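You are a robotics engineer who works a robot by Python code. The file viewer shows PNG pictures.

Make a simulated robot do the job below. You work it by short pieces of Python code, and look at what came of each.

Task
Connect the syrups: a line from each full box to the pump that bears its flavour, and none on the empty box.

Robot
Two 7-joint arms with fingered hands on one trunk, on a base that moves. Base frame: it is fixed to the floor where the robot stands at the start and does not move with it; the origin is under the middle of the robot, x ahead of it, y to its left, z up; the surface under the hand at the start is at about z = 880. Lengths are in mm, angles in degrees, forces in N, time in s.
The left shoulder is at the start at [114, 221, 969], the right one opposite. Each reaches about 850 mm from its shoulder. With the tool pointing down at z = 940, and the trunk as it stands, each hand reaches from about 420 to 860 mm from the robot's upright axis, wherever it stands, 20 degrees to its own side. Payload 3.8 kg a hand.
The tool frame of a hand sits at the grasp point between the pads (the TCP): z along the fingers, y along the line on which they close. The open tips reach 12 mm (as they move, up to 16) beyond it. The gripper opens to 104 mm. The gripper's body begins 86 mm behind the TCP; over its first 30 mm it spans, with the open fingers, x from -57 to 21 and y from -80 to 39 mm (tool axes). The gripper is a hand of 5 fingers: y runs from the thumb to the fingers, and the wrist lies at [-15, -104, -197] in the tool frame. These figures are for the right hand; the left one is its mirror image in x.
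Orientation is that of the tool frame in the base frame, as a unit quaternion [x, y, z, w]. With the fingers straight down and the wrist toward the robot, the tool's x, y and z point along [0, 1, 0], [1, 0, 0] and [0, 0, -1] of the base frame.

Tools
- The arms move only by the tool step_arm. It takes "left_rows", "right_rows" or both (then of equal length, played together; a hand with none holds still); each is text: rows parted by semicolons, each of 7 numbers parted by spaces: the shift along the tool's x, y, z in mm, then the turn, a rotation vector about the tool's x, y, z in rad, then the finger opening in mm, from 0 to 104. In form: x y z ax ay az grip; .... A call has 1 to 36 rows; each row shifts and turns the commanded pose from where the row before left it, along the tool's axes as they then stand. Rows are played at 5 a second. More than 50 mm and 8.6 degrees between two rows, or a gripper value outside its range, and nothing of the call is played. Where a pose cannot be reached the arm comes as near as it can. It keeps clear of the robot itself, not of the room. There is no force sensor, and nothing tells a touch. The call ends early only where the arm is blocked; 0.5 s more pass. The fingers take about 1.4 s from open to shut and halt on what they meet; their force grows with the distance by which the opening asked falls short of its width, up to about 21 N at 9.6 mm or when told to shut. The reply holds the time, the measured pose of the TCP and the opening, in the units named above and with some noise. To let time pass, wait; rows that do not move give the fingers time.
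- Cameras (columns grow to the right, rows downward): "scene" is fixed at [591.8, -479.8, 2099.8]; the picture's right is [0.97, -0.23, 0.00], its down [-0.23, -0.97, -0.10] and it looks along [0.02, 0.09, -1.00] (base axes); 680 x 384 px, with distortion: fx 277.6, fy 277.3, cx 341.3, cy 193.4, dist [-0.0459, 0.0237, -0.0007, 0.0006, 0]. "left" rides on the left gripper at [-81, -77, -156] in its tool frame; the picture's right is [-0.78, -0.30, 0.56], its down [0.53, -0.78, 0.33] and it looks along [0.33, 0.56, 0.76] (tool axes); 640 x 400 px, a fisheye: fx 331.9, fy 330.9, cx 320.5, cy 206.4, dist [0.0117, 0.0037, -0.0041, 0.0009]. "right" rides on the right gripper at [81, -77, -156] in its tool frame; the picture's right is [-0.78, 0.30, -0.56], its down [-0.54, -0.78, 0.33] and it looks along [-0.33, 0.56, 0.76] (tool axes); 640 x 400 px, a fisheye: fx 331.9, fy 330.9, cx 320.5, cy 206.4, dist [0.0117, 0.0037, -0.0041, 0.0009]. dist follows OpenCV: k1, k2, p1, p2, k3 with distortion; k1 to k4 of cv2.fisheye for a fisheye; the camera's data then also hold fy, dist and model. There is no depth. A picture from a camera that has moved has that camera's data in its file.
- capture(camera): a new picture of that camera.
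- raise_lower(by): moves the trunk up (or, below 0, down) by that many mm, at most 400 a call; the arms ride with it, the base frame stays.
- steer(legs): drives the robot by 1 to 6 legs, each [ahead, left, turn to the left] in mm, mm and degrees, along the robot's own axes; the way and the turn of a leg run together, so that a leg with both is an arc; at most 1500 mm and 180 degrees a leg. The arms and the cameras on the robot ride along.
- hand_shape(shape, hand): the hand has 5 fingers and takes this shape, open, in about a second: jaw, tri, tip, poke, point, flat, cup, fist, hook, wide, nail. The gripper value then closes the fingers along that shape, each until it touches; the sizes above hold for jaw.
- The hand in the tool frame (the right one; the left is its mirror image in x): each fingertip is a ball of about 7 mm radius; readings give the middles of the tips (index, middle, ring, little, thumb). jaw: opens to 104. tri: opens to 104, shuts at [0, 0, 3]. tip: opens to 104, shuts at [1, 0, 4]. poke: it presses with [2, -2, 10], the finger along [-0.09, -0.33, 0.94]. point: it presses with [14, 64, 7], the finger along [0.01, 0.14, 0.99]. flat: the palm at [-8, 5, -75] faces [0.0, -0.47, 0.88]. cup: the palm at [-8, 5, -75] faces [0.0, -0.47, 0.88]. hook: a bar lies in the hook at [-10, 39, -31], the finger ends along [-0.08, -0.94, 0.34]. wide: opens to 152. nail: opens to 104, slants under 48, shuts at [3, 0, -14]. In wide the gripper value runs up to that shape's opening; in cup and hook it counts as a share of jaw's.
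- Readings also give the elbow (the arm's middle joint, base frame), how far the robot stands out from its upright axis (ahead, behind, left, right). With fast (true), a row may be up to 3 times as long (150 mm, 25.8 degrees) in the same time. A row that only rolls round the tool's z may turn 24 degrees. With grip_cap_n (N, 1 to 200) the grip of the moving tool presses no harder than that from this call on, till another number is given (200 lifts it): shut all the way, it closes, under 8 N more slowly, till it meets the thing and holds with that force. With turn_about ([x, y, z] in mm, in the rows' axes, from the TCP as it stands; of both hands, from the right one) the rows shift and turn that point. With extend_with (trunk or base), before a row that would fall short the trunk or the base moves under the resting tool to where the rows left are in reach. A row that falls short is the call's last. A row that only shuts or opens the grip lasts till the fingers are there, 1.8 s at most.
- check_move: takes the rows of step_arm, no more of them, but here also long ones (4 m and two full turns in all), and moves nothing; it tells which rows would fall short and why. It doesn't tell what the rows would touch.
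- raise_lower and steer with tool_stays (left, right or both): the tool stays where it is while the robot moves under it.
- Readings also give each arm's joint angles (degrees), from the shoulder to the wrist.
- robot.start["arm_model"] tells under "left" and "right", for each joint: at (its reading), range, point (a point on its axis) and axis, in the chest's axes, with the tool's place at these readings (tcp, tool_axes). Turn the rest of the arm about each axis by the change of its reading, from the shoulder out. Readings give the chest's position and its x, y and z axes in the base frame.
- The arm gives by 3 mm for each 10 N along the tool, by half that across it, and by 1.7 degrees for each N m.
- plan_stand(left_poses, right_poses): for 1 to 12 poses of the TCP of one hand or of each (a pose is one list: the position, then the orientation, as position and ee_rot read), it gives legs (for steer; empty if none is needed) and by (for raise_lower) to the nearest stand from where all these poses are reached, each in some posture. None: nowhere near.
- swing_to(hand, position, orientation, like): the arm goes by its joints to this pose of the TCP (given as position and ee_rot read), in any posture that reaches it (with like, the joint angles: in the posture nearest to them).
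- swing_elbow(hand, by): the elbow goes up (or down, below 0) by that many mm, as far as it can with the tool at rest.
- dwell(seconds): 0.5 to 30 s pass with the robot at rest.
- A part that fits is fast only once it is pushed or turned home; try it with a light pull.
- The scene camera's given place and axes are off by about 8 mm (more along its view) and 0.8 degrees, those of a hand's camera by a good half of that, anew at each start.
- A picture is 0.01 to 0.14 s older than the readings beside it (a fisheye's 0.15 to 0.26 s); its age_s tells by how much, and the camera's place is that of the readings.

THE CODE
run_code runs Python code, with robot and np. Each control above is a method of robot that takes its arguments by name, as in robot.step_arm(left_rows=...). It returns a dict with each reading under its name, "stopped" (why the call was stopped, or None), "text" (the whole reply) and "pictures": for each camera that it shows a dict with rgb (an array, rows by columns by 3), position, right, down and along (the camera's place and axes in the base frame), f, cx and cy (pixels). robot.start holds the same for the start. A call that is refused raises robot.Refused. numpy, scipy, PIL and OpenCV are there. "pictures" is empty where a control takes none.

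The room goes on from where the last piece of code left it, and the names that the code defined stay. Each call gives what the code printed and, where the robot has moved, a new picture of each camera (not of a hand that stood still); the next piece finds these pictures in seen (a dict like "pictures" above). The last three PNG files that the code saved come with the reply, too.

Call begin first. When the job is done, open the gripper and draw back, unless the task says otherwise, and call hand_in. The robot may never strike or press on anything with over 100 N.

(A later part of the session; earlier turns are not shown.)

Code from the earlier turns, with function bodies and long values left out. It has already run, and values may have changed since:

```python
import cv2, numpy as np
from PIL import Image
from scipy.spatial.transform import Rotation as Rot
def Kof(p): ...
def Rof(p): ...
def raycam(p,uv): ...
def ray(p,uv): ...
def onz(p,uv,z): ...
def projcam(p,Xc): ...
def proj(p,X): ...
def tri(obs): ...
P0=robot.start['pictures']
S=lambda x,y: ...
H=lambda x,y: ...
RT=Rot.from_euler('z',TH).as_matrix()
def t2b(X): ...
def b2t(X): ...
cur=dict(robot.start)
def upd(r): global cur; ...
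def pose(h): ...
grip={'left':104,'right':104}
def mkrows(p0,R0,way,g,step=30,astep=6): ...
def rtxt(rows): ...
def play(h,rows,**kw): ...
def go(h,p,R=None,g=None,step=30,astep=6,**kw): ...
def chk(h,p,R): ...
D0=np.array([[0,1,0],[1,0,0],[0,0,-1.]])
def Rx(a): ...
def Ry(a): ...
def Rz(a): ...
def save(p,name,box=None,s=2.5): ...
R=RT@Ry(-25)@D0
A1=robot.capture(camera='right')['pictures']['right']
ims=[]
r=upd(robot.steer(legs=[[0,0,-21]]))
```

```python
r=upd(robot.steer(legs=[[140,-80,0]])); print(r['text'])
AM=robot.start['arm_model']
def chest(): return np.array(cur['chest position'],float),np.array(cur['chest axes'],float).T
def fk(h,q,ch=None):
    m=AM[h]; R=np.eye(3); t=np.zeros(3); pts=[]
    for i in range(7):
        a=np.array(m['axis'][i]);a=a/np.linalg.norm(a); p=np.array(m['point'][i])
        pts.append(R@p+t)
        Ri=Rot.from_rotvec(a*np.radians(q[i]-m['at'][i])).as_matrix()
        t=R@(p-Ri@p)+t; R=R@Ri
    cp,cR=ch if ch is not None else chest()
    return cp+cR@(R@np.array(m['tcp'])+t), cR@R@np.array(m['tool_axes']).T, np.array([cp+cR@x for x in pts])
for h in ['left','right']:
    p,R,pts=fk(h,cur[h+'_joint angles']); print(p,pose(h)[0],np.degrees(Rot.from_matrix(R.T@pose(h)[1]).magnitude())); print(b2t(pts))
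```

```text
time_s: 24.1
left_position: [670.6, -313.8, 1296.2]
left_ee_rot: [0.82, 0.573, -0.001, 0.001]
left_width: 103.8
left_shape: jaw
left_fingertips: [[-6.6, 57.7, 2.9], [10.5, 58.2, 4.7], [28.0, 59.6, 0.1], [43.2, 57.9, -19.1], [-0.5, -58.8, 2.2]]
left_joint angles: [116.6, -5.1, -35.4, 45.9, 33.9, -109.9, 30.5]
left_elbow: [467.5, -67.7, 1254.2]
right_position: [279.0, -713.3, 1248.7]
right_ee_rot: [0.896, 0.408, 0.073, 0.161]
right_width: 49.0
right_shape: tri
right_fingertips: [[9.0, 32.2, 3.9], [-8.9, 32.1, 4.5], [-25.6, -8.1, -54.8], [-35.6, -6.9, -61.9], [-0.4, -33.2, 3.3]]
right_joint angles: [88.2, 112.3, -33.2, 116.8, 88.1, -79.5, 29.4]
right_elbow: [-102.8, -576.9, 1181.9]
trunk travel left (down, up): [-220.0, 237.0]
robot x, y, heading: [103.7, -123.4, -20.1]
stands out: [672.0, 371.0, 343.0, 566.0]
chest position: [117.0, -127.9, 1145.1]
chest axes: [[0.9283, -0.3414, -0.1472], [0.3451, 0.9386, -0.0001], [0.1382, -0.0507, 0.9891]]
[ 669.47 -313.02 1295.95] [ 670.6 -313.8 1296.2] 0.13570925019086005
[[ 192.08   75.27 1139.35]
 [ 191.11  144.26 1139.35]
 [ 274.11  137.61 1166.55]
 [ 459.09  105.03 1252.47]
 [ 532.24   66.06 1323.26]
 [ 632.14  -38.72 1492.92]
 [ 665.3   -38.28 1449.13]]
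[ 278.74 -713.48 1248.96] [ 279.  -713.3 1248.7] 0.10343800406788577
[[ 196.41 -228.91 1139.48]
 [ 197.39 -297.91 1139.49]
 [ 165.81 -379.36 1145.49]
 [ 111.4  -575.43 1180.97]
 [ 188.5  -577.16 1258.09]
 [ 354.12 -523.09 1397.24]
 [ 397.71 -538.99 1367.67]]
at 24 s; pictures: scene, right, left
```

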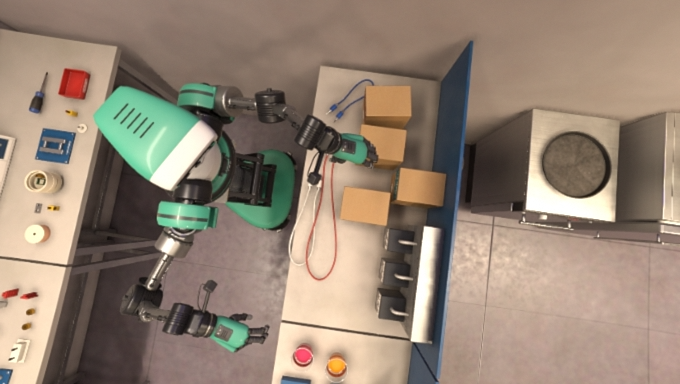

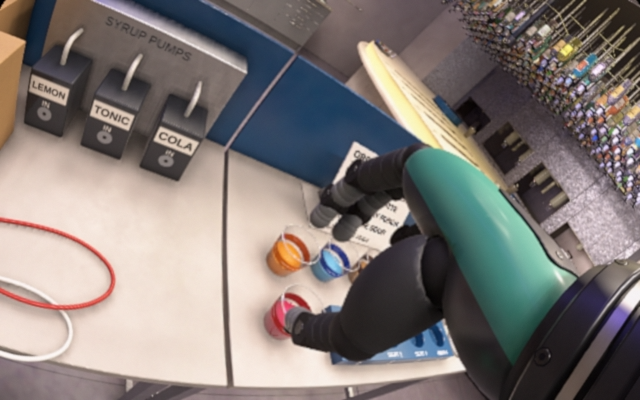

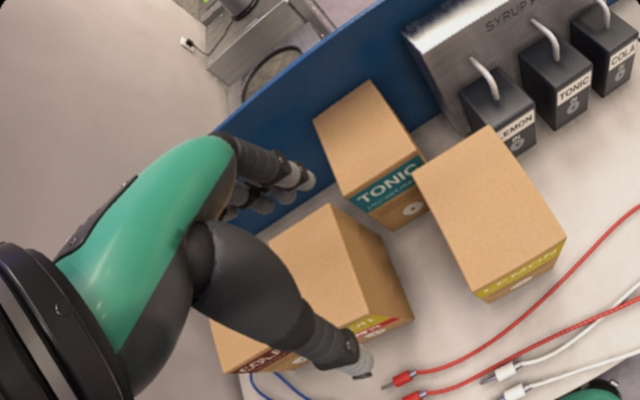

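```python
ZT=888.
# obstacles in table frame: name,(umin,umax,vmin,vmax,zmin,zmax)
OBS={'table':(530,1100,-2000,465,840,ZT),'cola':(755,950,165,330,880,1075),'empty':(750,930,20,148,880,1075),'tonic':(925,1100,-125,5,880,1075),
 'lemon':(714,892,-232,-102,880,1075),'pumps':(910,1100,-580,-245,880,1050),'panel':(1000,1100,-640,-215,880,1150),'back':(1094,1130,-2000,470,880,1300),'wall':(-1000,2000,470,600,0,3000),'cups':(580,850,-1000,-740,880,1000)}
def handsph(h,w=40):
    a=w/2+7
    s=[(8,a,4,8),(-9,a,4,8),(0,-a,3,8),(9,a+18,-22,10),(-9,a+18,-22,10),(12,48,-50,12),(-9,50,-52,12),(-28,30,-25,11),(-45,28,-35,11),(-30,40,-60,14),(-46,35,-65,12),
       (0,-a-15,-18,11),(0,-45,-50,18),(0,-48,-80,22),(0,15,-85,24),(-35,15,-90,23),(-15,-25,-110,38),(-15,-55,-135,42),(-15,-80,-165,46),(-15,-104,-197,55),(81,-77,-156,25),(50,-85,-165,20)]
    s=np.array(s,float)
    if h=='left': s[:,0]*=-1
    return s
def boxd(X,b):
    lo=np.array(b[0::2]);hi=np.array(b[1::2]); d=np.maximum(lo-X,X-hi); return np.linalg.norm(np.maximum(d,0),axis=1)+np.minimum(d.max(1),0)
def clear(h,p,R,w=40,skip=()):
    s=handsph(h,w); X=b2t(p+s[:,:3]@R.T); out=[]
    for n,b in OBS.items():
        if n in skip: continue
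        d=boxd(X,b)-s[:,3]; out.append((round(d.min(),1),n,int(d.argmin())))
    return sorted(out)[:2]
def pathclear(h,p,R,w=40,p0R0=None):
    p0,R0=p0R0 or pose(h); rv=Rot.from_matrix(R0.T@R).as_rotvec()
    return min(clear(h,p0+(p-p0)*t,R0@Rot.from_rotvec(rv*t).as_matrix(),w)[0] for t in np.linspace(0,1,15))
VIEWS=[]
def snap(h,keep=True,wait=True):
    if wait: upd(robot.dwell(seconds=0.5))
    r=upd(robot.capture(camera=h)); p=r['pictures'][h]; p['cam']=h
    p['tp'],p['tR']=pose(h); p['tips']=np.array(cur[h+'_fingertips'])
    p['oth']=pose('left' if h=='right' else 'right')
    if keep: VIEWS.append(p); p['id']=len(VIEWS)-1
    return p
def sheet(ps,name,cols=2,s=1.25):
    ims=[cv2.putText(np.ascontiguousarray(p['rgb'].copy()),str(p.get('id','')),(10,30),0,1,(255,255,0),2) for p in ps]
    while len(ims)%cols: ims.append(ims[0]*0)
    im=np.vstack([np.hstack(ims[i:i+cols]) for i in range(0,len(ims),cols)])
    Image.fromarray(im).resize((int(im.shape[1]*s),int(im.shape[0]*s)),Image.BICUBIC).save(name)
upd(robot.hand_shape(shape='tri',hand='left'))
L=[([600,150,1180],Ry(-15)@D0),([620,200,1030],Ry(-25)@D0),([640,60,1000],Rz(15)@Ry(-35)@D0),([620,-50,1000],Rz(-10)@Ry(-35)@Rx(15)@D0),([630,-20,1020],Rz(-45)@Ry(-25)@D0)]
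pr=None
for p,R in L:
    print(pathclear('left',t2b(p),RT@R,40,pr)); pr=(t2b(p),RT@R)
```

```text
(np.float64(152.9), 'empty', 0)
(np.float64(93.5), 'cola', 3)
(np.float64(74.3), 'empty', 3)
(np.float64(68.3), 'lemon', 3)
(np.float64(68.3), 'lemon', 3)
at 25 s; pictures: scene
```

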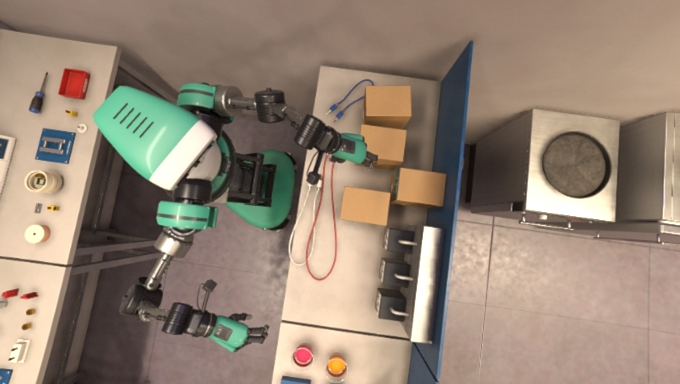

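```python
grip['left']=40
ps=[]
for p,R in L:
    r=go('left',t2b(p),RT@R)
    ps.append(snap('left')); print('elbow',b2t(cur['left_elbow']))
    if r['stopped']: break
sheet(ps,'l.png')
```

```text
left at(t) [ 598.06  151.7  1179.7 ] err [-1.94  1.7  -0.3 ] ang 0.24 w 39.0 q [99.0, 68.0, -49.4, 128.0, 71.5, -93.5, 52.4]
elbow [ 317.59  409.09 1162.5 ]
left at(t) [ 621.55  198.21 1031.5 ] err [ 1.55 -1.79  1.5 ] ang 0.32 w 39.2 q [74.1, 93.1, -60.5, 141.3, 42.0, -54.9, 64.4]
elbow [ 199.25  437.78 1152.6 ]
left at(t) [ 641.48   57.83 1001.3 ] err [ 1.48 -2.17  1.3 ] ang 0.39 w 39.2 q [74.4, 47.6, -75.5, 136.9, 3.0, -102.8, 84.7]
elbow [ 386.86  345.27 1057.9 ]
left at(t) [618.72 -51.7  999.  ] err [-1.28 -1.7  -1.  ] ang 0.33 w 39.2 q [78.5, 31.0, -83.0, 133.1, 0.0, -103.6, 71.5]
elbow [ 438.64  272.06 1055.  ]
left at(t) [ 630.78  -18.37 1019.8 ] err [ 0.78  1.63 -0.2 ] ang 0.26 w 39.2 q [85.7, 63.4, -73.6, 128.3, 63.3, -39.4, 28.6]
elbow [ 342.31  394.37 1110.4 ]
at 38 s; pictures: scene, left, l.png
```

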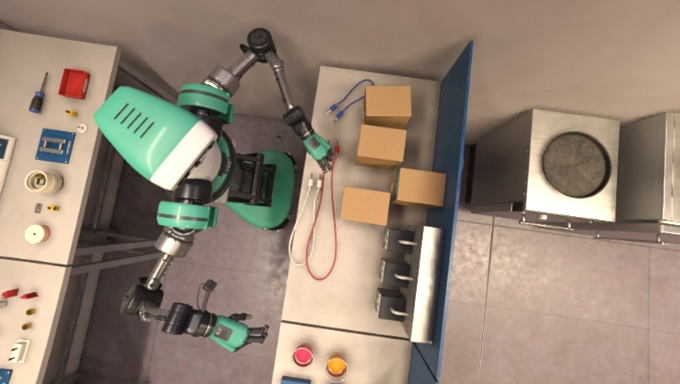

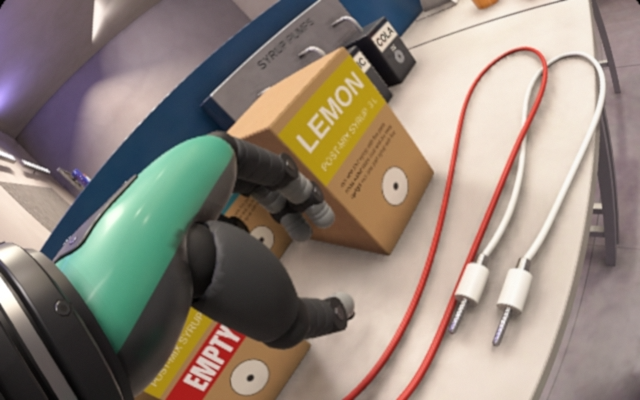

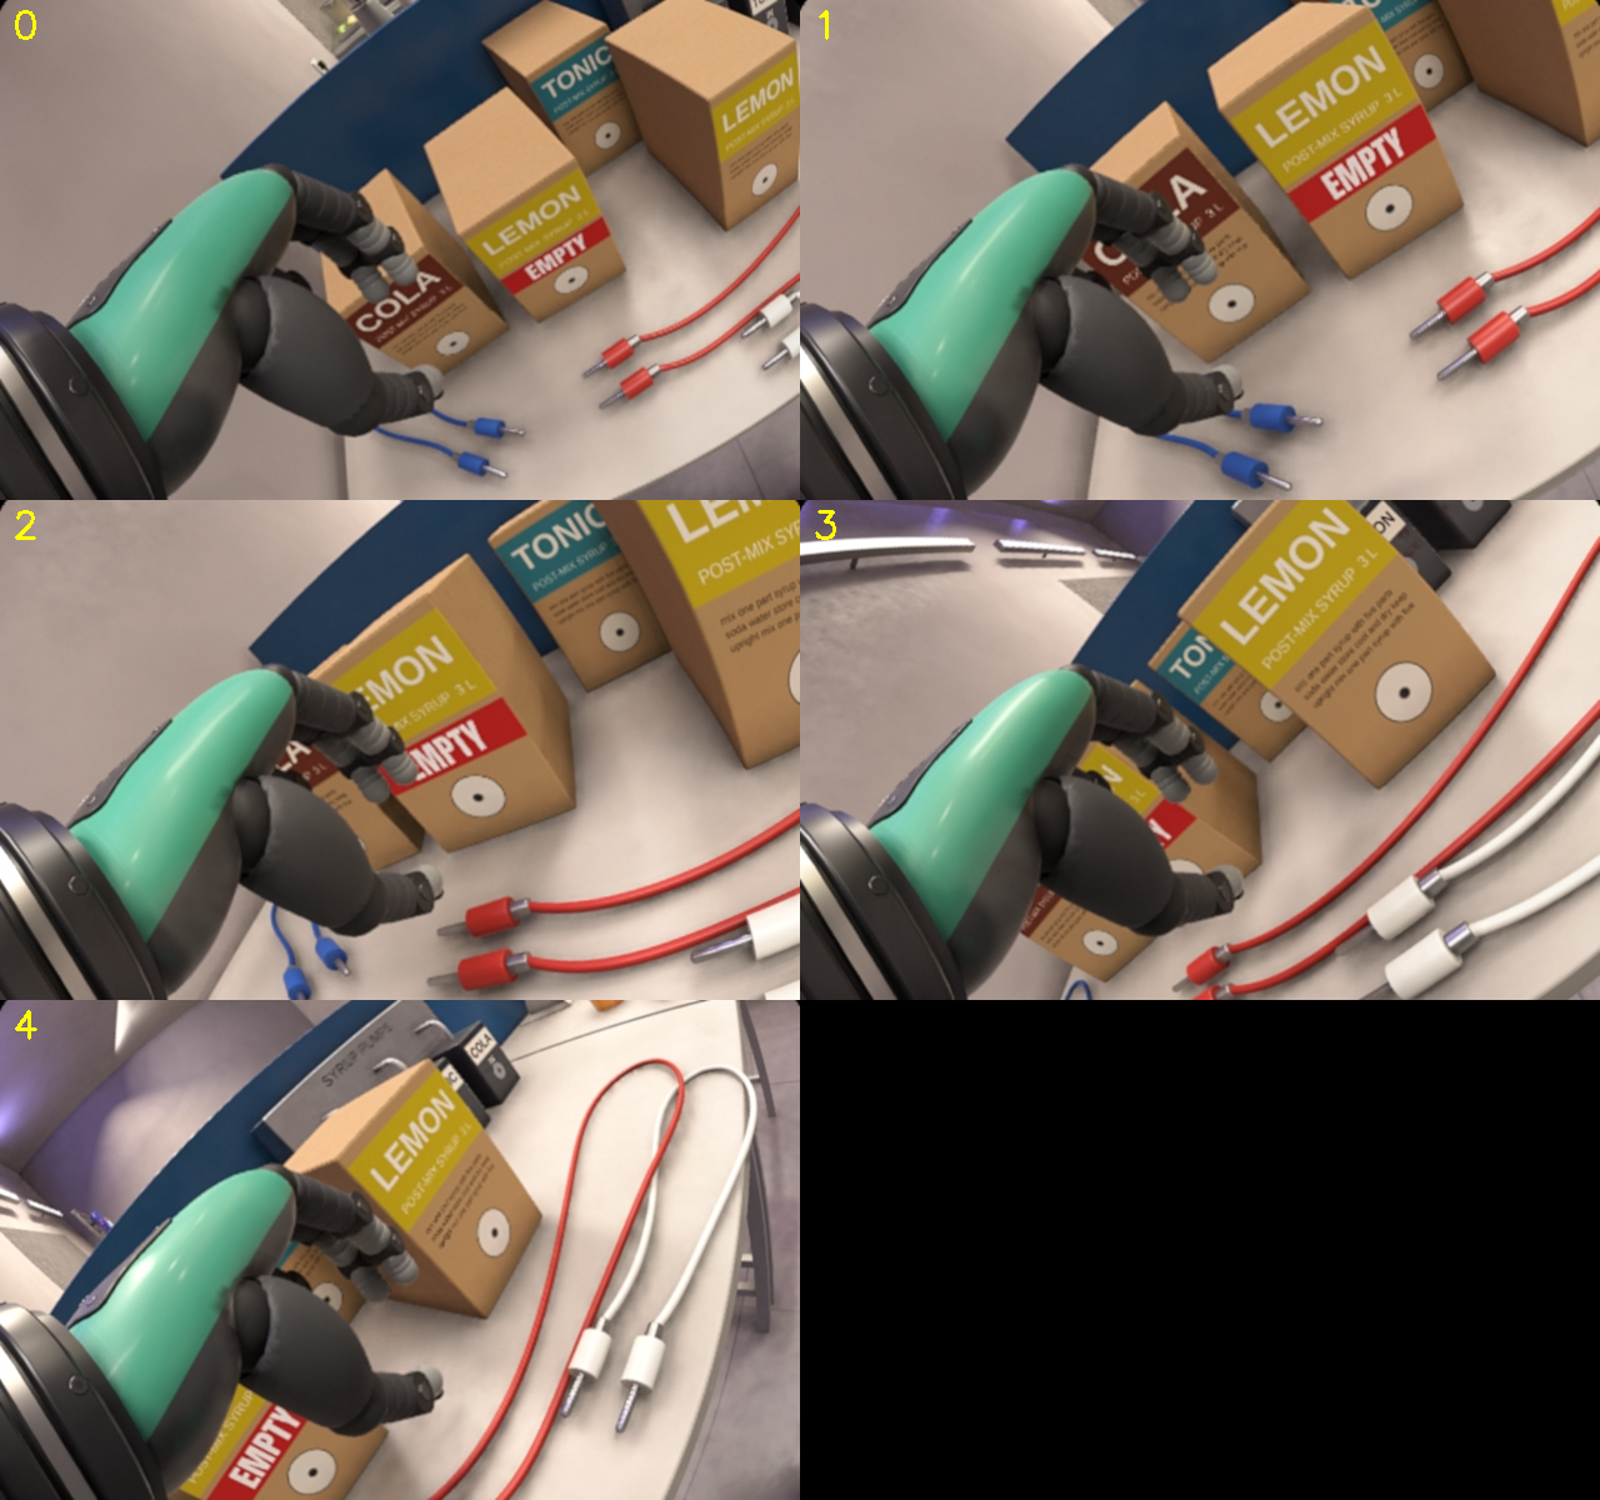

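```python
print('wall foot',b2t(onz(P0['scene'],[S(0,306),S(195,328),S(830,415)],0)))
print('table left edge',b2t(onz(P0['scene'],[S(243,103),S(725,165)],ZT)))
a=[];b=[]
for i in range(8):
    r=robot.capture(camera='left'); a.append(r['left_position']+r['left_ee_rot']); b.append(np.r_[r['pictures']['left']['position'],r['pictures']['left']['along']*1000])
print(np.array(a)); print(np.array(b))
```

```text
wall foot [[ -23.61  481.92    0.  ]
 [ 364.14  488.55    0.  ]
 [1615.33  487.9     0.  ]]
table left edge [[ 530.56  457.06  888.  ]
 [1091.84  459.96  888.  ]]
Traceback (most recent call last):
  File "code10", line 6, in <module>
    r=robot.capture(camera='left'); a.append(r['left_position']+r['left_ee_rot']); b.append(np.r_[r['pictures']['left']['position'],r['pictures']['left']['along']*1000])
                                             ~^^^^^^^^^^^^^^^^^
KeyError: 'left_position'
at 38 s; pictures: none, as the robot has not moved
```

```python
a=[];b=[]
for i in range(6):
    r=upd(robot.dwell(seconds=0.5)); a.append(r['left_position']+[1000*x for x in r['left_ee_rot']]+r['left_joint angles'])
    r=robot.capture(camera='left'); b.append(np.r_[r['pictures']['left']['position'],r['pictures']['left']['along']*1000])
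print(np.array(a)); print(np.array(b)); print(r.keys(), r['text'])
for p in VIEWS:
    print(p['tR'].T@(p['position']-p['tp']), p['tR'].T@p['along']*1000, p['tR'].T@p['right']*1000)
```

```text
[[ 582.2 -243.2 1019.8  956.   201.    45.   211.    85.7   63.4  -73.6  128.3   63.3  -39.4   28.6]
 [ 582.2 -243.2 1019.8  956.   201.    45.   211.    85.7   63.4  -73.6  128.3   63.3  -39.4   28.6]
 [ 582.2 -243.2 1019.8  956.   201.    45.   211.    85.7   63.4  -73.6  128.3   63.3  -39.4   28.6]
 [ 582.2 -243.2 1019.8  956.   201.    45.   211.    85.7   63.4  -73.6  128.3   63.3  -39.4   28.6]
 [ 582.2 -243.2 1019.8  956.   201.    45.   211.    85.7   63.4  -73.6  128.3   63.3  -39.4   28.6]
 [ 582.2 -243.2 1019.8  956.   201.    45.   211.    85.7   63.4  -73.6  128.3   63.3  -39.4   28.6]]
[[ 452.7 -152.7 1127.2  638.  -621.4 -454.7]
 [ 452.7 -152.7 1127.2  638.  -621.4 -454.7]
 [ 452.7 -152.7 1127.2  638.  -621.4 -454.7]
 [ 452.7 -152.7 1127.2  638.  -621.4 -454.7]
 [ 452.7 -152.7 1127.2  638.  -621.4 -454.7]
 [ 452.7 -152.7 1127.2  638.  -621.4 -454.7]]
dict_keys(['stopped', 'text', 'taken', 'pictures']) taken
[ -81.64  -76.01 -155.45] [334.97 554.69 761.59] [-776.28 -295.65  556.66]
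[ -82.73  -77.17 -155.84] [335.24 554.05 761.96] [-776.61 -295.21  556.43]
[ -81.66  -76.75 -155.7 ] [334.18 555.34 761.62] [-776.57 -295.8   556.4 ]
[ -79.94  -77.32 -156.37] [333.68 554.93 762.06] [-777.11 -295.78  555.54]
[ -81.92  -77.14 -154.45] [332.97 557.32 760.56] [-776.96 -294.99  556.26]
at 41 s; pictures: scene
```

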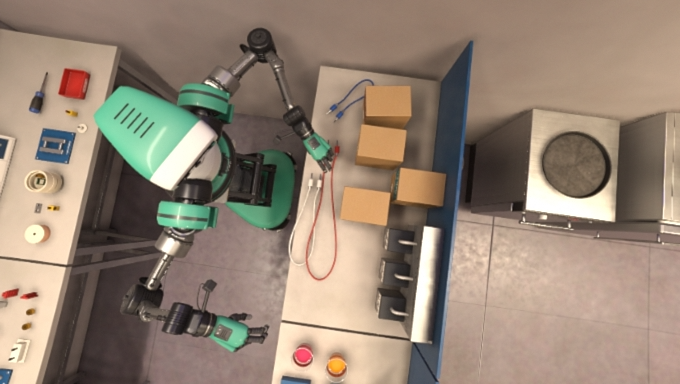

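```python
r=upd(robot.steer(legs=[[0,-70,0]])); print(cur['robot x, y, heading'],b2t(cur['left_position']))
go('left',t2b([660,120,1200]),RT@Rz(-10)@Ry(-15)@D0); print('elbow',b2t(cur['left_elbow']))
LR=[([680,-520,1100],Ry(-20)@D0),([780,-500,1000],Ry(-35)@D0),([780,-560,990],Rz(30)@Ry(-35)@Rx(-10)@D0),([760,-420,1000],Rz(-25)@Ry(-35)@D0),([620,-260,1010],Rz(10)@Ry(-30)@D0),([630,-130,1010],Rz(25)@Ry(-30)@D0)]
pr=None
for p,R in LR:
    print(pathclear('right',t2b(p),RT@R,40,pr)); pr=(t2b(p),RT@R)
```

```text
[80.0, -189.2, -20.1] [ 630.6   -89.35 1018.8 ]
left at(t) [ 660.53  123.73 1200.  ] err [0.53 3.73 0.  ] ang 0.32 w 39.2 q [107.6, 69.5, -60.8, 110.6, 80.4, -79.2, 30.2]
elbow [ 311.22  341.41 1174.6 ]
(np.float64(191.9), 'table', 2)
(np.float64(86.1), 'table', 2)
(np.float64(76.1), 'table', 2)
(np.float64(52.2), 'lemon', 20)
(np.float64(51.6), 'lemon', 3)
(np.float64(44.8), 'lemon', 4)
at 45 s; pictures: scene, right, left
```

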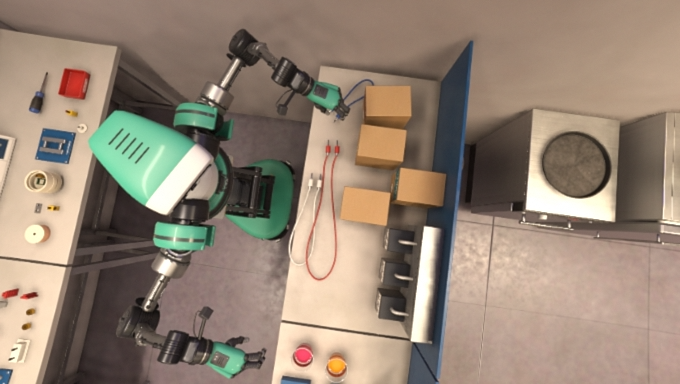

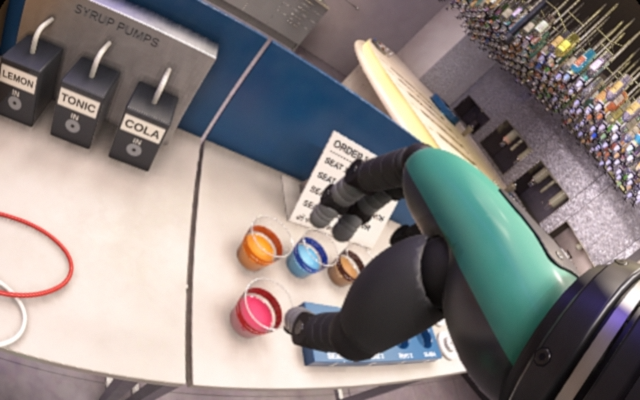

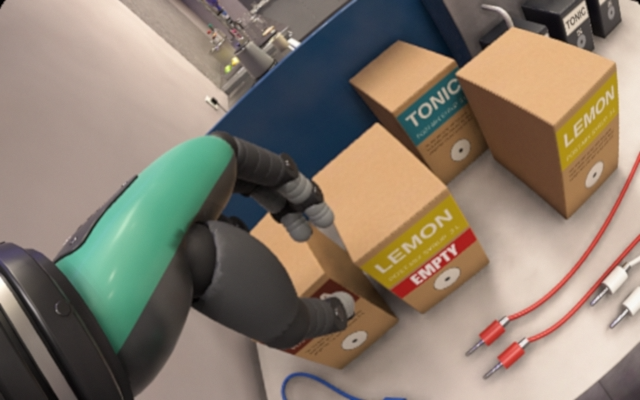

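```python
ps=[snap('left')]
grip['right']=40
for p,R in LR:
    r=go('right',t2b(p),RT@R)
    ps.append(snap('right')); print('elbow',b2t(cur['right_elbow']))
    if r['stopped']: break
sheet(ps[1:],'r.png')
```

```text
right at(t) [ 680.33 -520.25 1097.2 ] err [ 0.33 -0.25 -2.8 ] ang 0.25 w 39.8 q [75.1, 91.4, -48.1, 117.5, 70.5, -56.2, 33.4]
elbow [ 224.93 -661.32 1153.  ]
right at(t) [ 783.51 -500.24 1001.  ] err [ 3.51 -0.24  1.  ] ang 0.24 w 39.8 q [62.1, 78.0, -55.5, 107.9, 28.4, -34.0, 59.0]
elbow [ 280.23 -647.7  1103.4 ]
right at(t) [ 780.17 -562.69  988.  ] err [ 0.17 -2.69 -2.  ] ang 0.48 w 39.8 q [62.0, 81.1, -57.2, 87.7, 132.5, -20.4, -59.0]
elbow [ 269.1  -650.79 1112.2 ]
right at(t) [ 759.63 -419.33 1000.5 ] err [-0.37  0.67  0.5 ] ang 0.40 w 39.8 q [66.9, 57.8, -60.6, 117.1, 5.7, -82.9, 78.1]
elbow [ 363.06 -600.9  1056.4 ]
right at(t) [ 628.84 -267.51 1010.7 ] err [ 8.84 -7.51  0.7 ] ang 1.47 w 39.8 q [65.3, 63.9, -59.0, 143.9, 19.9, -74.8, 69.9]
elbow [ 336.54 -615.26 1065.9 ]
right at(t) [ 626.66 -128.46 1008.6 ] err [-3.34  1.54 -1.4 ] ang 0.60 w 39.8 q [70.1, 41.5, -66.2, 133.6, 19.2, -71.9, 61.9]
elbow [ 416.42 -537.89 1039.5 ]
at 60 s; pictures: scene, right, r.png
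```

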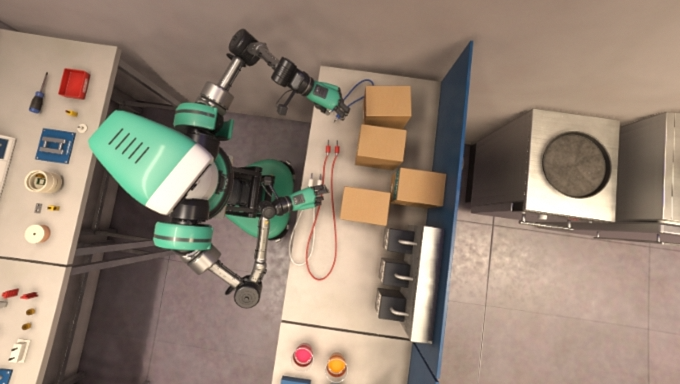

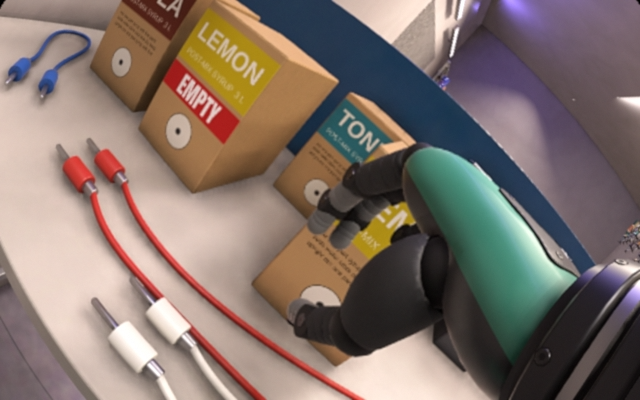

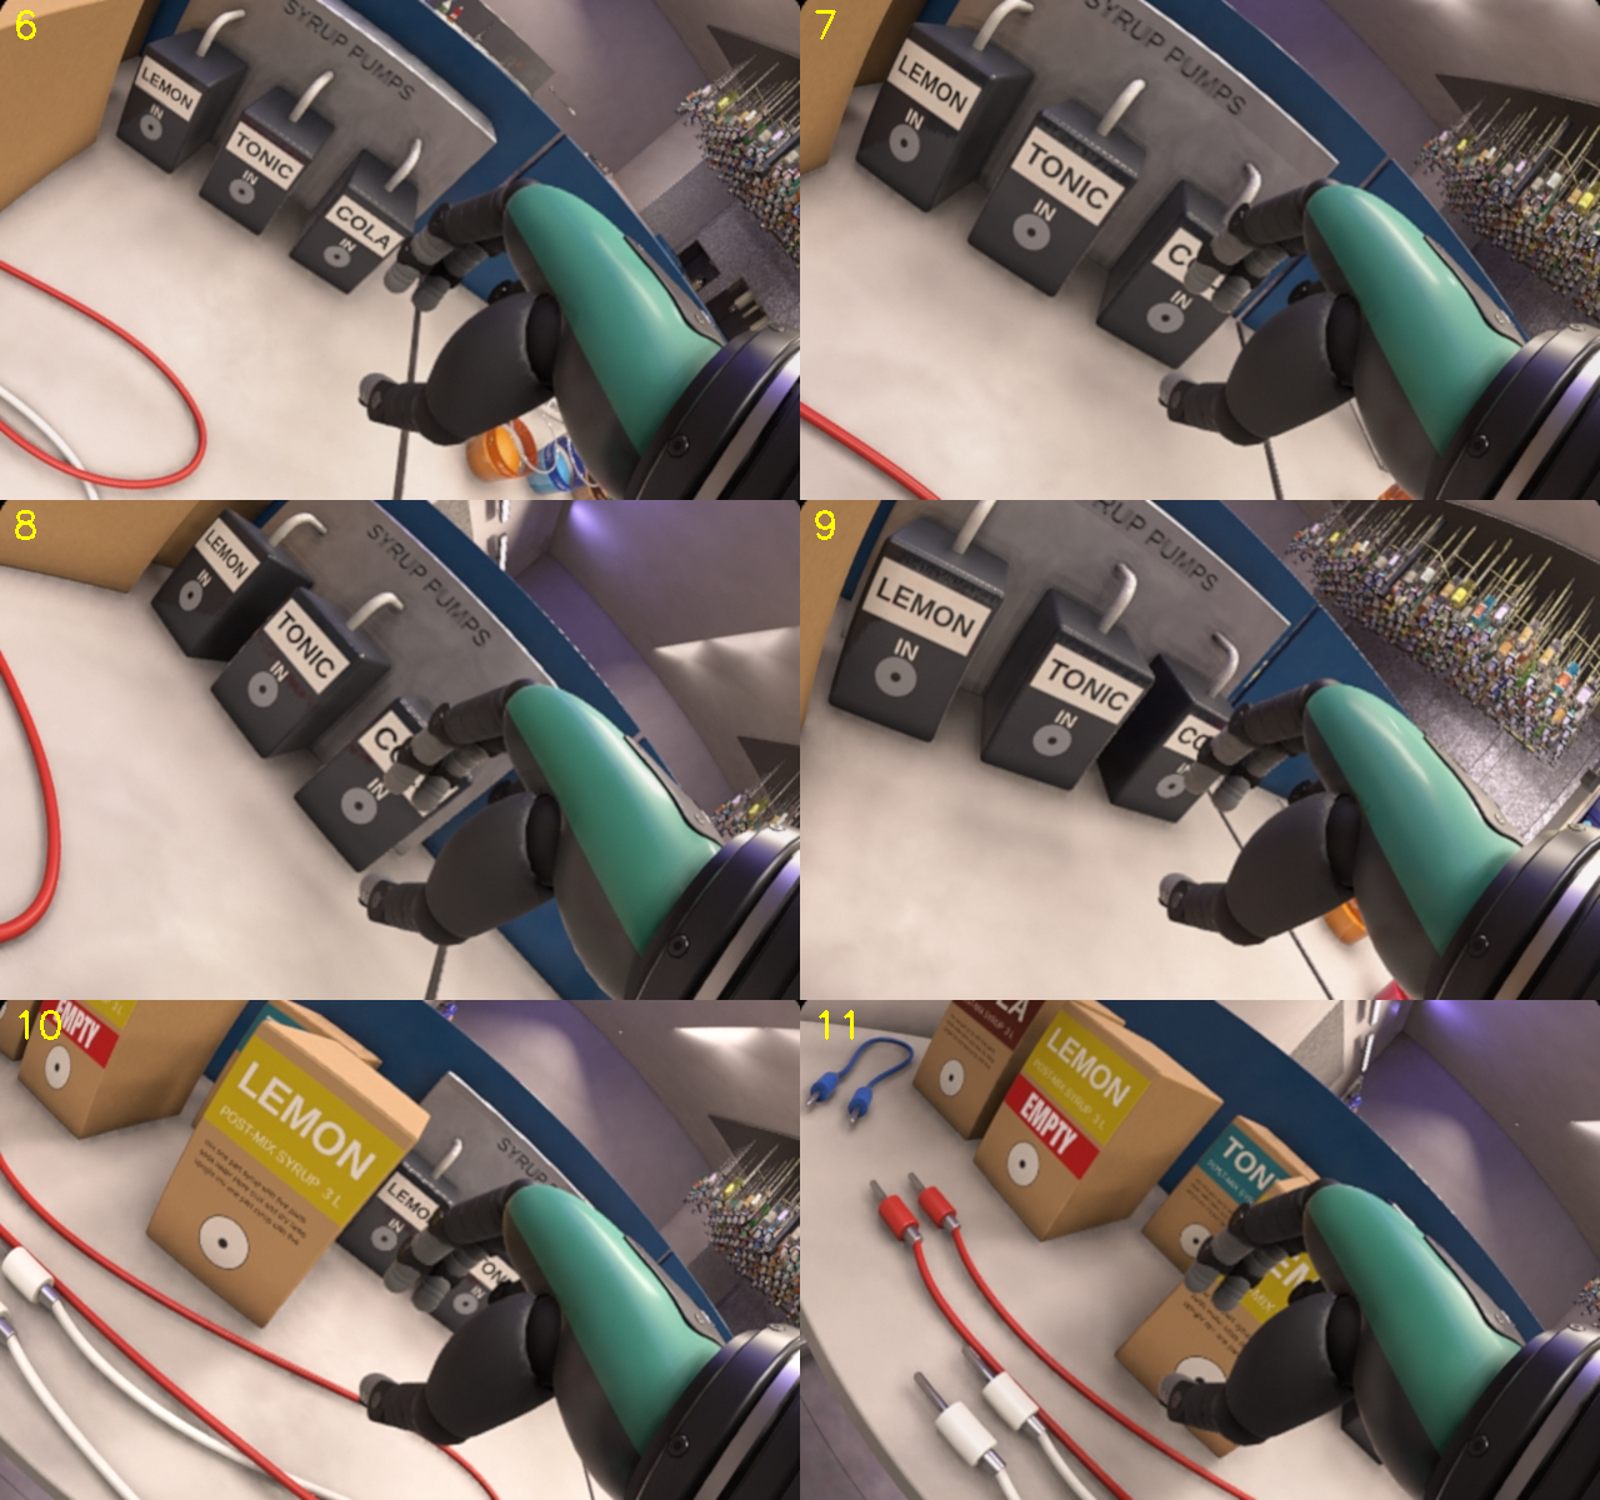

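```python
from scipy.optimize import least_squares
from scipy import ndimage as ndi
def darkc(p,uv,rad=4):
    g=ndi.gaussian_filter(p['rgb'].astype(float).mean(2),0.7)
    x,y=int(round(uv[0])),int(round(uv[1]))
    w=g[y-3:y+4,x-3:x+4]; j,i=np.unravel_index(w.argmin(),w.shape); x+=i-3;y+=j-3
    w=g[y-6:y+7,x-6:x+7]; lo=g[y,x]; hi=np.percentile(w,70); th=(lo+hi)/2+0.15*(hi-lo)
    lab,_=ndi.label(w<th); m=lab==lab[6,6]; W=(th-w)*m
    yy,xx=np.mgrid[-6:7,-6:7]
    return np.array([x+(W*xx).sum()/W.sum(),y+(W*yy).sum()/W.sum()])
def sh(x,y): return ((x%800+.5)/1.25-.5,(y%500+.5)/1.25-.5)
O={0:dict(bc=sh(453,343),be=sh(571,279),bt=sh(608,135),bl=sh(764,179)),
1:dict(bc=sh(1232,303),be=sh(1389,208),bt=sh(1429,71)),
2:dict(be=sh(478,797),bt=sh(620,632)),
3:dict(bl=sh(1404,692),bc=sh(1100,943),bt=sh(1278,704)),
4:dict(bl=sh(494,1232),be=sh(312,1472),bt=sh(326,1299)),
5:dict(bc=(354,340),be=(447,278),bt=(461,150),bl=(595,174)),
6:dict(pl=sh(151,127),pt=sh(242,191),pc=sh(337,256)),
7:dict(pl=sh(904,143),pt=sh(1031,231),pc=sh(1165,317)),
8:dict(pl=sh(190,595),pt=sh(263,689),pc=sh(358,805)),
9:dict(pl=sh(895,676),pt=sh(1052,740),pc=sh(1172,785)),
10:dict(be=sh(57,1067),bl=sh(222,1242),pl=sh(384,1238),pt=sh(466,1303)),
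11:dict(bc=sh(951,1077),be=sh(1022,1163),bt=sh(1196,1240))}
A1['cam']='right';VIEWS.append(A1);O[12]=dict(pl=H(367,258),pt=H(538,376),pc=H(712,495))
for h,d in [('left',dict(bc=H(1003,356),be=H(1284,287),bt=H(1409,20))),('right',dict(be=H(503,114),bl=H(724,474)))]:
    P0[h]['cam']=h;VIEWS.append(P0[h]);O[len(VIEWS)-1]=d
OB=[(i,n,darkc(VIEWS[i],uv)) for i,d in O.items() for n,uv in d.items()]
CAL={'left':np.zeros(6),'right':np.zeros(6)}
def cal(p,c=None):
    c=CAL[p['cam']] if c is None else c
    R=Rof(p); q=dict(p); q['position']=p['position']+R@c[:3]; R2=R@Rot.from_rotvec(np.radians(c[3:])).as_matrix()
    q['right'],q['down'],q['along']=R2.T; return q
def bundle(OB,verbose=True):
    names=sorted({n for _,n,_ in OB})
    X0=np.array([tri([(VIEWS[i],uv) for i,m,uv in OB if m==n])[0] for n in names])
    def res(x):
        c={'left':x[:6],'right':x[6:12]};X=x[12:].reshape(-1,3)
        cv={i:cal(VIEWS[i],c[VIEWS[i]['cam']]) for i in {o[0] for o in OB}}
        r=[(proj(cv[i],X[names.index(n)])[0]-uv)/0.3 for i,n,uv in OB]
        return np.r_[np.ravel(r),x[:12]/np.array([3,3,3,.4,.4,.4]*2)]
    s=least_squares(res,np.r_[np.zeros(12),X0.ravel()],loss='soft_l1')
    r=s.fun[:-12].reshape(-1,2)*0.3
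    if verbose:
        for (i,n,uv),e in zip(OB,r): print(i,n,e,end=' | ')
    sd=np.sqrt(np.diag(np.linalg.inv(s.jac.T@s.jac)))
    print('\nrms',np.sqrt((r**2).mean()),'\ncal',s.x[:12],'\nsd',sd[:12])
    CAL['left'],CAL['right']=s.x[:6],s.x[6:12]
    return dict(zip(names,s.x[12:].reshape(-1,3)))
PT=bundle(OB)
for n,X in PT.items(): print(n,b2t(X))
```

```text
0 bc [-0.54  0.07] | 0 be [-0.3  -0.07] | 0 bt [-0.27 -0.26] | 0 bl [-0.24  0.07] | 1 bc [-0.32 -0.35] | 1 be [-0.57 -0.31] | 1 bt [-0.55 -0.01] | 2 be [0.2  0.42] | 2 bt [-0.19  0.62] | 3 bl [-0.04 -0.1 ] | 3 bc [ 0.04 -0.32] | 3 bt [-0.12 -0.06] | 4 bl [0.32 0.1 ] | 4 be [-0.03  0.19] | 4 bt [ 1.8  -2.22] | 5 bc [0.34 0.49] | 5 be [0.51 0.19] | 5 bt [0.2  0.15] | 5 bl [0.14 0.19] | 6 pl [ 0.12 -0.14] | 6 pt [0.1  0.15] | 6 pc [0.11 0.47] | 7 pl [ 1.16 -0.57] | 7 pt [ 1.62 -0.32] | 7 pc [ 2.09 -0.09] | 8 pl [-1.1   0.09] | 8 pt [-1.19  0.  ] | 8 pc [-1.21  0.03] | 9 pl [-0.82  0.85] | 9 pt [-0.28  0.01] | 9 pc [-0.04 -0.67] | 10 be [ 0.12 -0.14] | 10 bl [ 0.74 -0.04] | 10 pl [0.21 0.14] | 10 pt [0.11 0.2 ] | 11 bc [-0.27  0.64] | 11 be [0.23 1.07] | 11 bt [-0.13  0.16] | 12 pl [ 0.17 -0.23] | 12 pt [ 0.01 -0.06] | 12 pc [-0.29  0.02] | 13 bc [ 0.12 -0.04] | 13 be [ 0.34 -0.03] | 13 bt [ 0.13 -0.15] | 14 be [-0.25 -0.69] | 14 bl [-0.1  -0.16] | 
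rms 0.5694260444438554 
cal [-2.02  3.92  4.75 -0.14  0.19 -0.37  1.58 -2.52  0.56 -0.26 -0.06 -0.26] 
sd [1.16 1.02 0.58 0.11 0.1  0.07 1.35 1.14 0.74 0.09 0.13 0.08]
bc [764.58 244.92 925.91]
be [757.17  86.39 926.43]
bl [ 722.05 -160.54  927.03]
bt [924.91 -63.32 926.81]
pc [ 911.45 -537.4   928.94]
pl [ 916.82 -278.83  927.74]
pt [ 914.21 -408.21  928.28]
at 60 s; pictures: none, as the robot has not moved
```

```python
def crop(p,box,s,grid=10):
    im=p['rgb'][box[1]:box[3],box[0]:box[2]]
    im=cv2.resize(im,None,fx=s,fy=s,interpolation=cv2.INTER_CUBIC)
    for x in range((box[0]//grid+1)*grid,box[2],grid):
        X=int((x-box[0]+.5)*s); cv2.line(im,(X,0),(X,6),(255,255,0),1)
        if x%(2*grid)==0: cv2.putText(im,str(x),(X-14,20),0,.42,(0,255,255),1)
    for y in range((box[1]//grid+1)*grid,box[3],grid):
        Y=int((y-box[1]+.5)*s); cv2.line(im,(0,Y),(6,Y),(255,255,0),1)
        if y%(2*grid)==0: cv2.putText(im,str(y),(8,Y+4),0,.42,(0,255,255),1)
    return im
a=crop(VIEWS[4],(430,240,550,360),6); b=crop(VIEWS[11],(80,270,200,390),6)
c=crop(VIEWS[1],(475,200,595,320),6); d=crop(VIEWS[11],(40,125,160,245),6)
Image.fromarray(np.vstack([np.hstack([a,b]),np.hstack([c,d])])).save('c.png')
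```

```text
at 60 s; pictures: c.png
```

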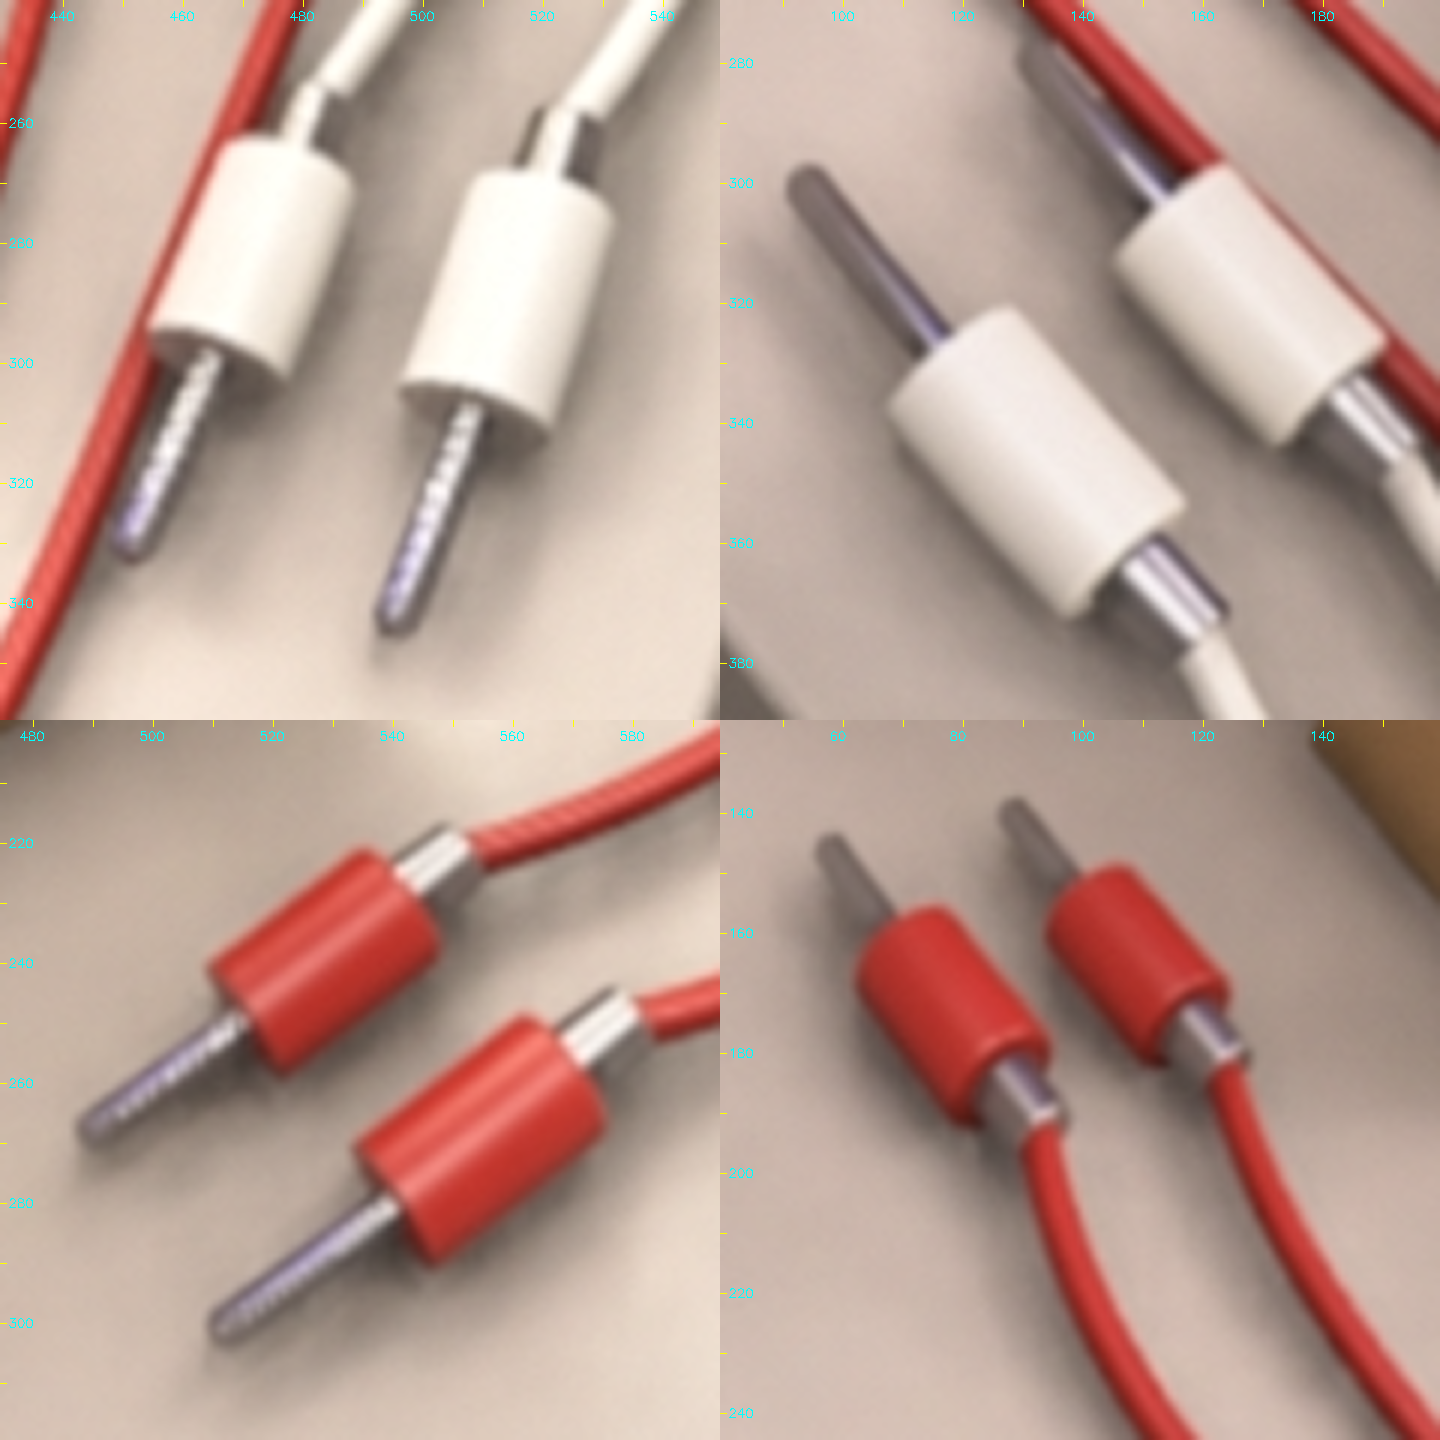

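```python
def cp(x,y,x0,y0,s=6): return (x0+(x%720+.5)/s-.5,y0+(y%720+.5)/s-.5)
def T(*obs):
    X,e=tri([(cal(VIEWS[i]) if isinstance(i,int) else cal(i),uv) for i,uv in obs]); return b2t(X),np.round(np.abs(e).max(),1)
A=lambda x,y:(4,cp(x,y,430,240));B=lambda x,y:(11,cp(x,y,80,270));C=lambda x,y:(1,cp(x,y,475,200));D=lambda x,y:(11,cp(x,y,40,125))
print('w1 tip',T(A(398,614),B(810,188)),'front',T(A(475,412),B(950,360)),'rear',T(A(543,198),B(1128,558)))
print('w2 tip',T(A(131,540),B(1040,62)),'front',T(A(221,353),B(1170,215)),'rear',T(A(289,165),B(1331,392)))
print('r1 tip',T(C(228,1325),D(833,851)),'front',T(C(397,1205),D(903,948)),'rear',T(C(566,1072),D(1005,1082)))
print('r2 tip',T(C(96,1129),D(1015,815)),'front',T(C(246,1022),D(1090,903)),'rear',T(C(403,897),D(1190,1022)))
for nm,i,a,b,d in [('w1',11,B(888,410),B(1012,309),[570,-100,896]),('pin',11,B(838,258),B(874,228),[570,-70,896])]:
    p=cal(VIEWS[11]); r1,r2=ray(p,[a[1],b[1]]); print(nm,np.arccos(r1@r2)*np.linalg.norm(t2b(d)-p['position']))
V=lambda i,x,y:(i,sh(x,y))
print('empty R bottom',T(V(0,626,270),V(1,1463,205),V(2,576,806),V(11,1043,1241),V(10,80,1138)))
print('empty L bottom',T(V(0,540,321),V(1,1352,279),V(2,450,851),V(11,974,1160)))
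print('empty R top front',T(V(2,468,553),V(11,1171,1053)))
print('empty R top back',T(V(0,507,89),V(11,1224,1099)))
print('lemon L bottom',T(V(0,726,230),V(2,748,768),V(3,1378,788),V(4,486,1318),V(10,146,1233),V(11,1115,1356)))
print('lemon R bottom',T(V(3,1496,675),V(4,542,1216),V(10,263,1327)))
print('lemon R top',T(V(4,430,1059),V(10,431,1115)))
print('lemon back L top',T(V(0,605,38),(14,H(987,143))))
print('lemon back R bottom',T(V(8,128,592),(12,H(255,287))))
print('tonic L bottom',T(V(2,588,692),V(3,1271,762),V(11,1142,1231)))
print('cola R bottom',T(V(0,508,327),V(1,1310,291),V(11,969,1139)))
print('cola L bottom',T(V(1,1210,362),V(3,1108,982),V(11,913,1082)))
```

```text
w1 tip (array([571.37, -38.98, 893.95]), np.float64(0.7)) front (array([571.35, -65.68, 895.49]), np.float64(0.7)) rear (array([572.07, -95.85, 896.03]), np.float64(0.8))
w2 tip (array([610.78, -38.72, 893.44]), np.float64(0.6)) front (array([608.8 , -65.91, 896.55]), np.float64(0.4)) rear (array([610.87, -95.74, 894.93]), np.float64(0.9))
r1 tip (array([623.96, 119.28, 894.  ]), np.float64(0.8)) front (array([624.36,  92.14, 896.62]), np.float64(0.5)) rear (array([628.57,  62.59, 894.43]), np.float64(0.7))
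r2 tip (array([663.57, 122.46, 893.85]), np.float64(0.6)) front (array([664.37,  95.77, 895.87]), np.float64(0.7)) rear (array([668.24,  65.85, 894.88]), np.float64(0.6))
w1 18.902560704549053
pin 5.609723144783587
empty R bottom (array([758.02,  24.54, 884.06]), np.float64(1.2))
empty L bottom (array([757.82, 144.27, 884.68]), np.float64(1.7))
empty R top front (array([ 640.74,  -30.1 , 1088.2 ]), np.float64(17.8))
empty R top back (array([ 921.98,   23.55, 1074.4 ]), np.float64(1.8))
lemon L bottom (array([ 724.43, -100.42,  884.32]), np.float64(1.5))
lemon R bottom (array([ 724.34, -222.27,  882.06]), np.float64(0.8))
lemon R top (array([ 717.37, -216.86, 1079.98]), np.float64(9.1))
lemon back L top (array([ 896.52, -102.88, 1071.14]), np.float64(0.0))
lemon back R bottom (array([ 889.6 , -229.06,  885.46]), np.float64(2.0))
tonic L bottom (array([932.47,  -2.17, 880.59]), np.float64(1.0))
cola R bottom (array([775.76, 184.35, 882.95]), np.float64(1.7))
cola L bottom (array([760.04, 305.23, 880.73]), np.float64(2.4))
at 60 s; pictures: none, as the robot has not moved
```

```python
ZT=884.
OBS.update({'table':(530,1100,-2000,460,840,ZT),'cola':(760,945,184,328,880,1074),'empty':(757,928,24,145,880,1074),'tonic':(926,1100,-124,-2,880,1074),
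 'lemon':(723,896,-227,-101,880,1074),'pumps':(913,1100,-580,-240,880,1050),'wall':(-1000,2000,482,600,0,3000)})
def dirt(yaw,pit=0): 
    y,p=np.radians([yaw,pit]); return np.array([np.cos(y)*np.cos(p),np.sin(y)*np.cos(p),np.sin(p)])
def gR(h,yaw,a=22,rho=0,pit=0):
    d=dirt(yaw,pit); z0=np.array([0,0,-1.]); z0=z0-d*(d@z0); z0/=np.linalg.norm(z0)
    x0=d if h=='right' else -d
    return RT@np.stack([x0,np.cross(z0,x0),z0],1)@Rx(rho)@Ry(a if h=='right' else -a)
def circ(c,d,r,n=40):
    e1=np.cross(d,[0.1,0.2,1.]);e1/=np.linalg.norm(e1);e2=np.cross(d,e1);t=np.linspace(0,2*np.pi,n)
    return c+r*(np.outer(np.cos(t),e1)+np.outer(np.sin(t),e2))
def plugcurves(p,F,d):   # base frame
    v=F-p['position']; n=np.cross(d,v); n/=np.linalg.norm(n); t=np.linspace(0,1,6)[:,None]
    cs=[circ(F,d,10),circ(F-30*d,d,10)]
    for s in (1,-1): cs+= [F+s*10*n-30*d*t, F+s*3*n+27*d*t, F-30*d+s*5.5*n-12*d*t]
    c=F+27*d; w=c-p['position']; cs.append(circ(c,w/np.linalg.norm(w),3)); return cs
def over(p,ctr,curves=(),half=50,s=7,pts=(),raw=False):
    q=p if raw else cal(p); c=proj(q,ctr)[0] if len(ctr)==3 else ctr
    x0=int(np.clip(c[0]-half,0,p['rgb'].shape[1]-2*half));y0=int(np.clip(c[1]-half,0,p['rgb'].shape[0]-2*half))
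    im=crop(p,(x0,y0,x0+2*half,y0+2*half),s)
    for cv in curves:
        u=(proj(q,cv)-[x0,y0]+.5)*s-.5; cv2.polylines(im,[np.round(u*16).astype(np.int32)],False,(0,255,0),1,cv2.LINE_AA,4)
    for X in pts:
        u=(proj(q,X)[0]-[x0,y0]+.5)*s-.5; cv2.drawMarker(im,tuple(int(round(a)) for a in u),(0,255,255),cv2.MARKER_CROSS,9,1)
    print('crop origin',x0,y0,'scale',s)
    return im
def show(ims,name='c.png',cols=2):
    ims=list(ims)
    while len(ims)%cols and len(ims)>cols: ims.append(ims[0]*0)
    Image.fromarray(np.vstack([np.hstack(ims[i:i+cols]) for i in range(0,len(ims),cols)])).save(name)
F=np.array([625.4,92.3,894.]);yaw=94
Rg=gR('right',yaw); pg=t2b(F-18.5*dirt(yaw)+[0,0,4])
print(pathclear('right',pg+[0,0,50],Rg,30), clear('right',pg,Rg,30))
print(chk('right',pg,Rg))
go('right',pg+[0,0,50],Rg,g=30)
v=snap('right')
show([over(v,t2b(F),plugcurves(cal(v),t2b(F),t2b(dirt(yaw))),half=70,s=6)])
```

```text
(np.float64(48.9), 'table', 1) [(np.float64(-1.1), 'table', 1), (np.float64(66.5), 'empty', 6)]
every row is in reach
right fingertips at the last pose, as now bent (base frame): [[640.0, -156.0, 897.0], [635.0, -172.0, 891.0], [591.0, -197.0, 939.0], [586.0, -209.0, 942.0], [584.0, -148.0, 895.0]]
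right at(t) [626.43  74.44 946.6 ] err [-0.26  0.59 -1.4 ] ang 0.40 w 29.9 q [71.6, -2.4, -67.2, 90.7, 28.6, -84.0, 81.9]
crop origin 207 212 scale 6
at 63 s; pictures: scene, right, c.png
```

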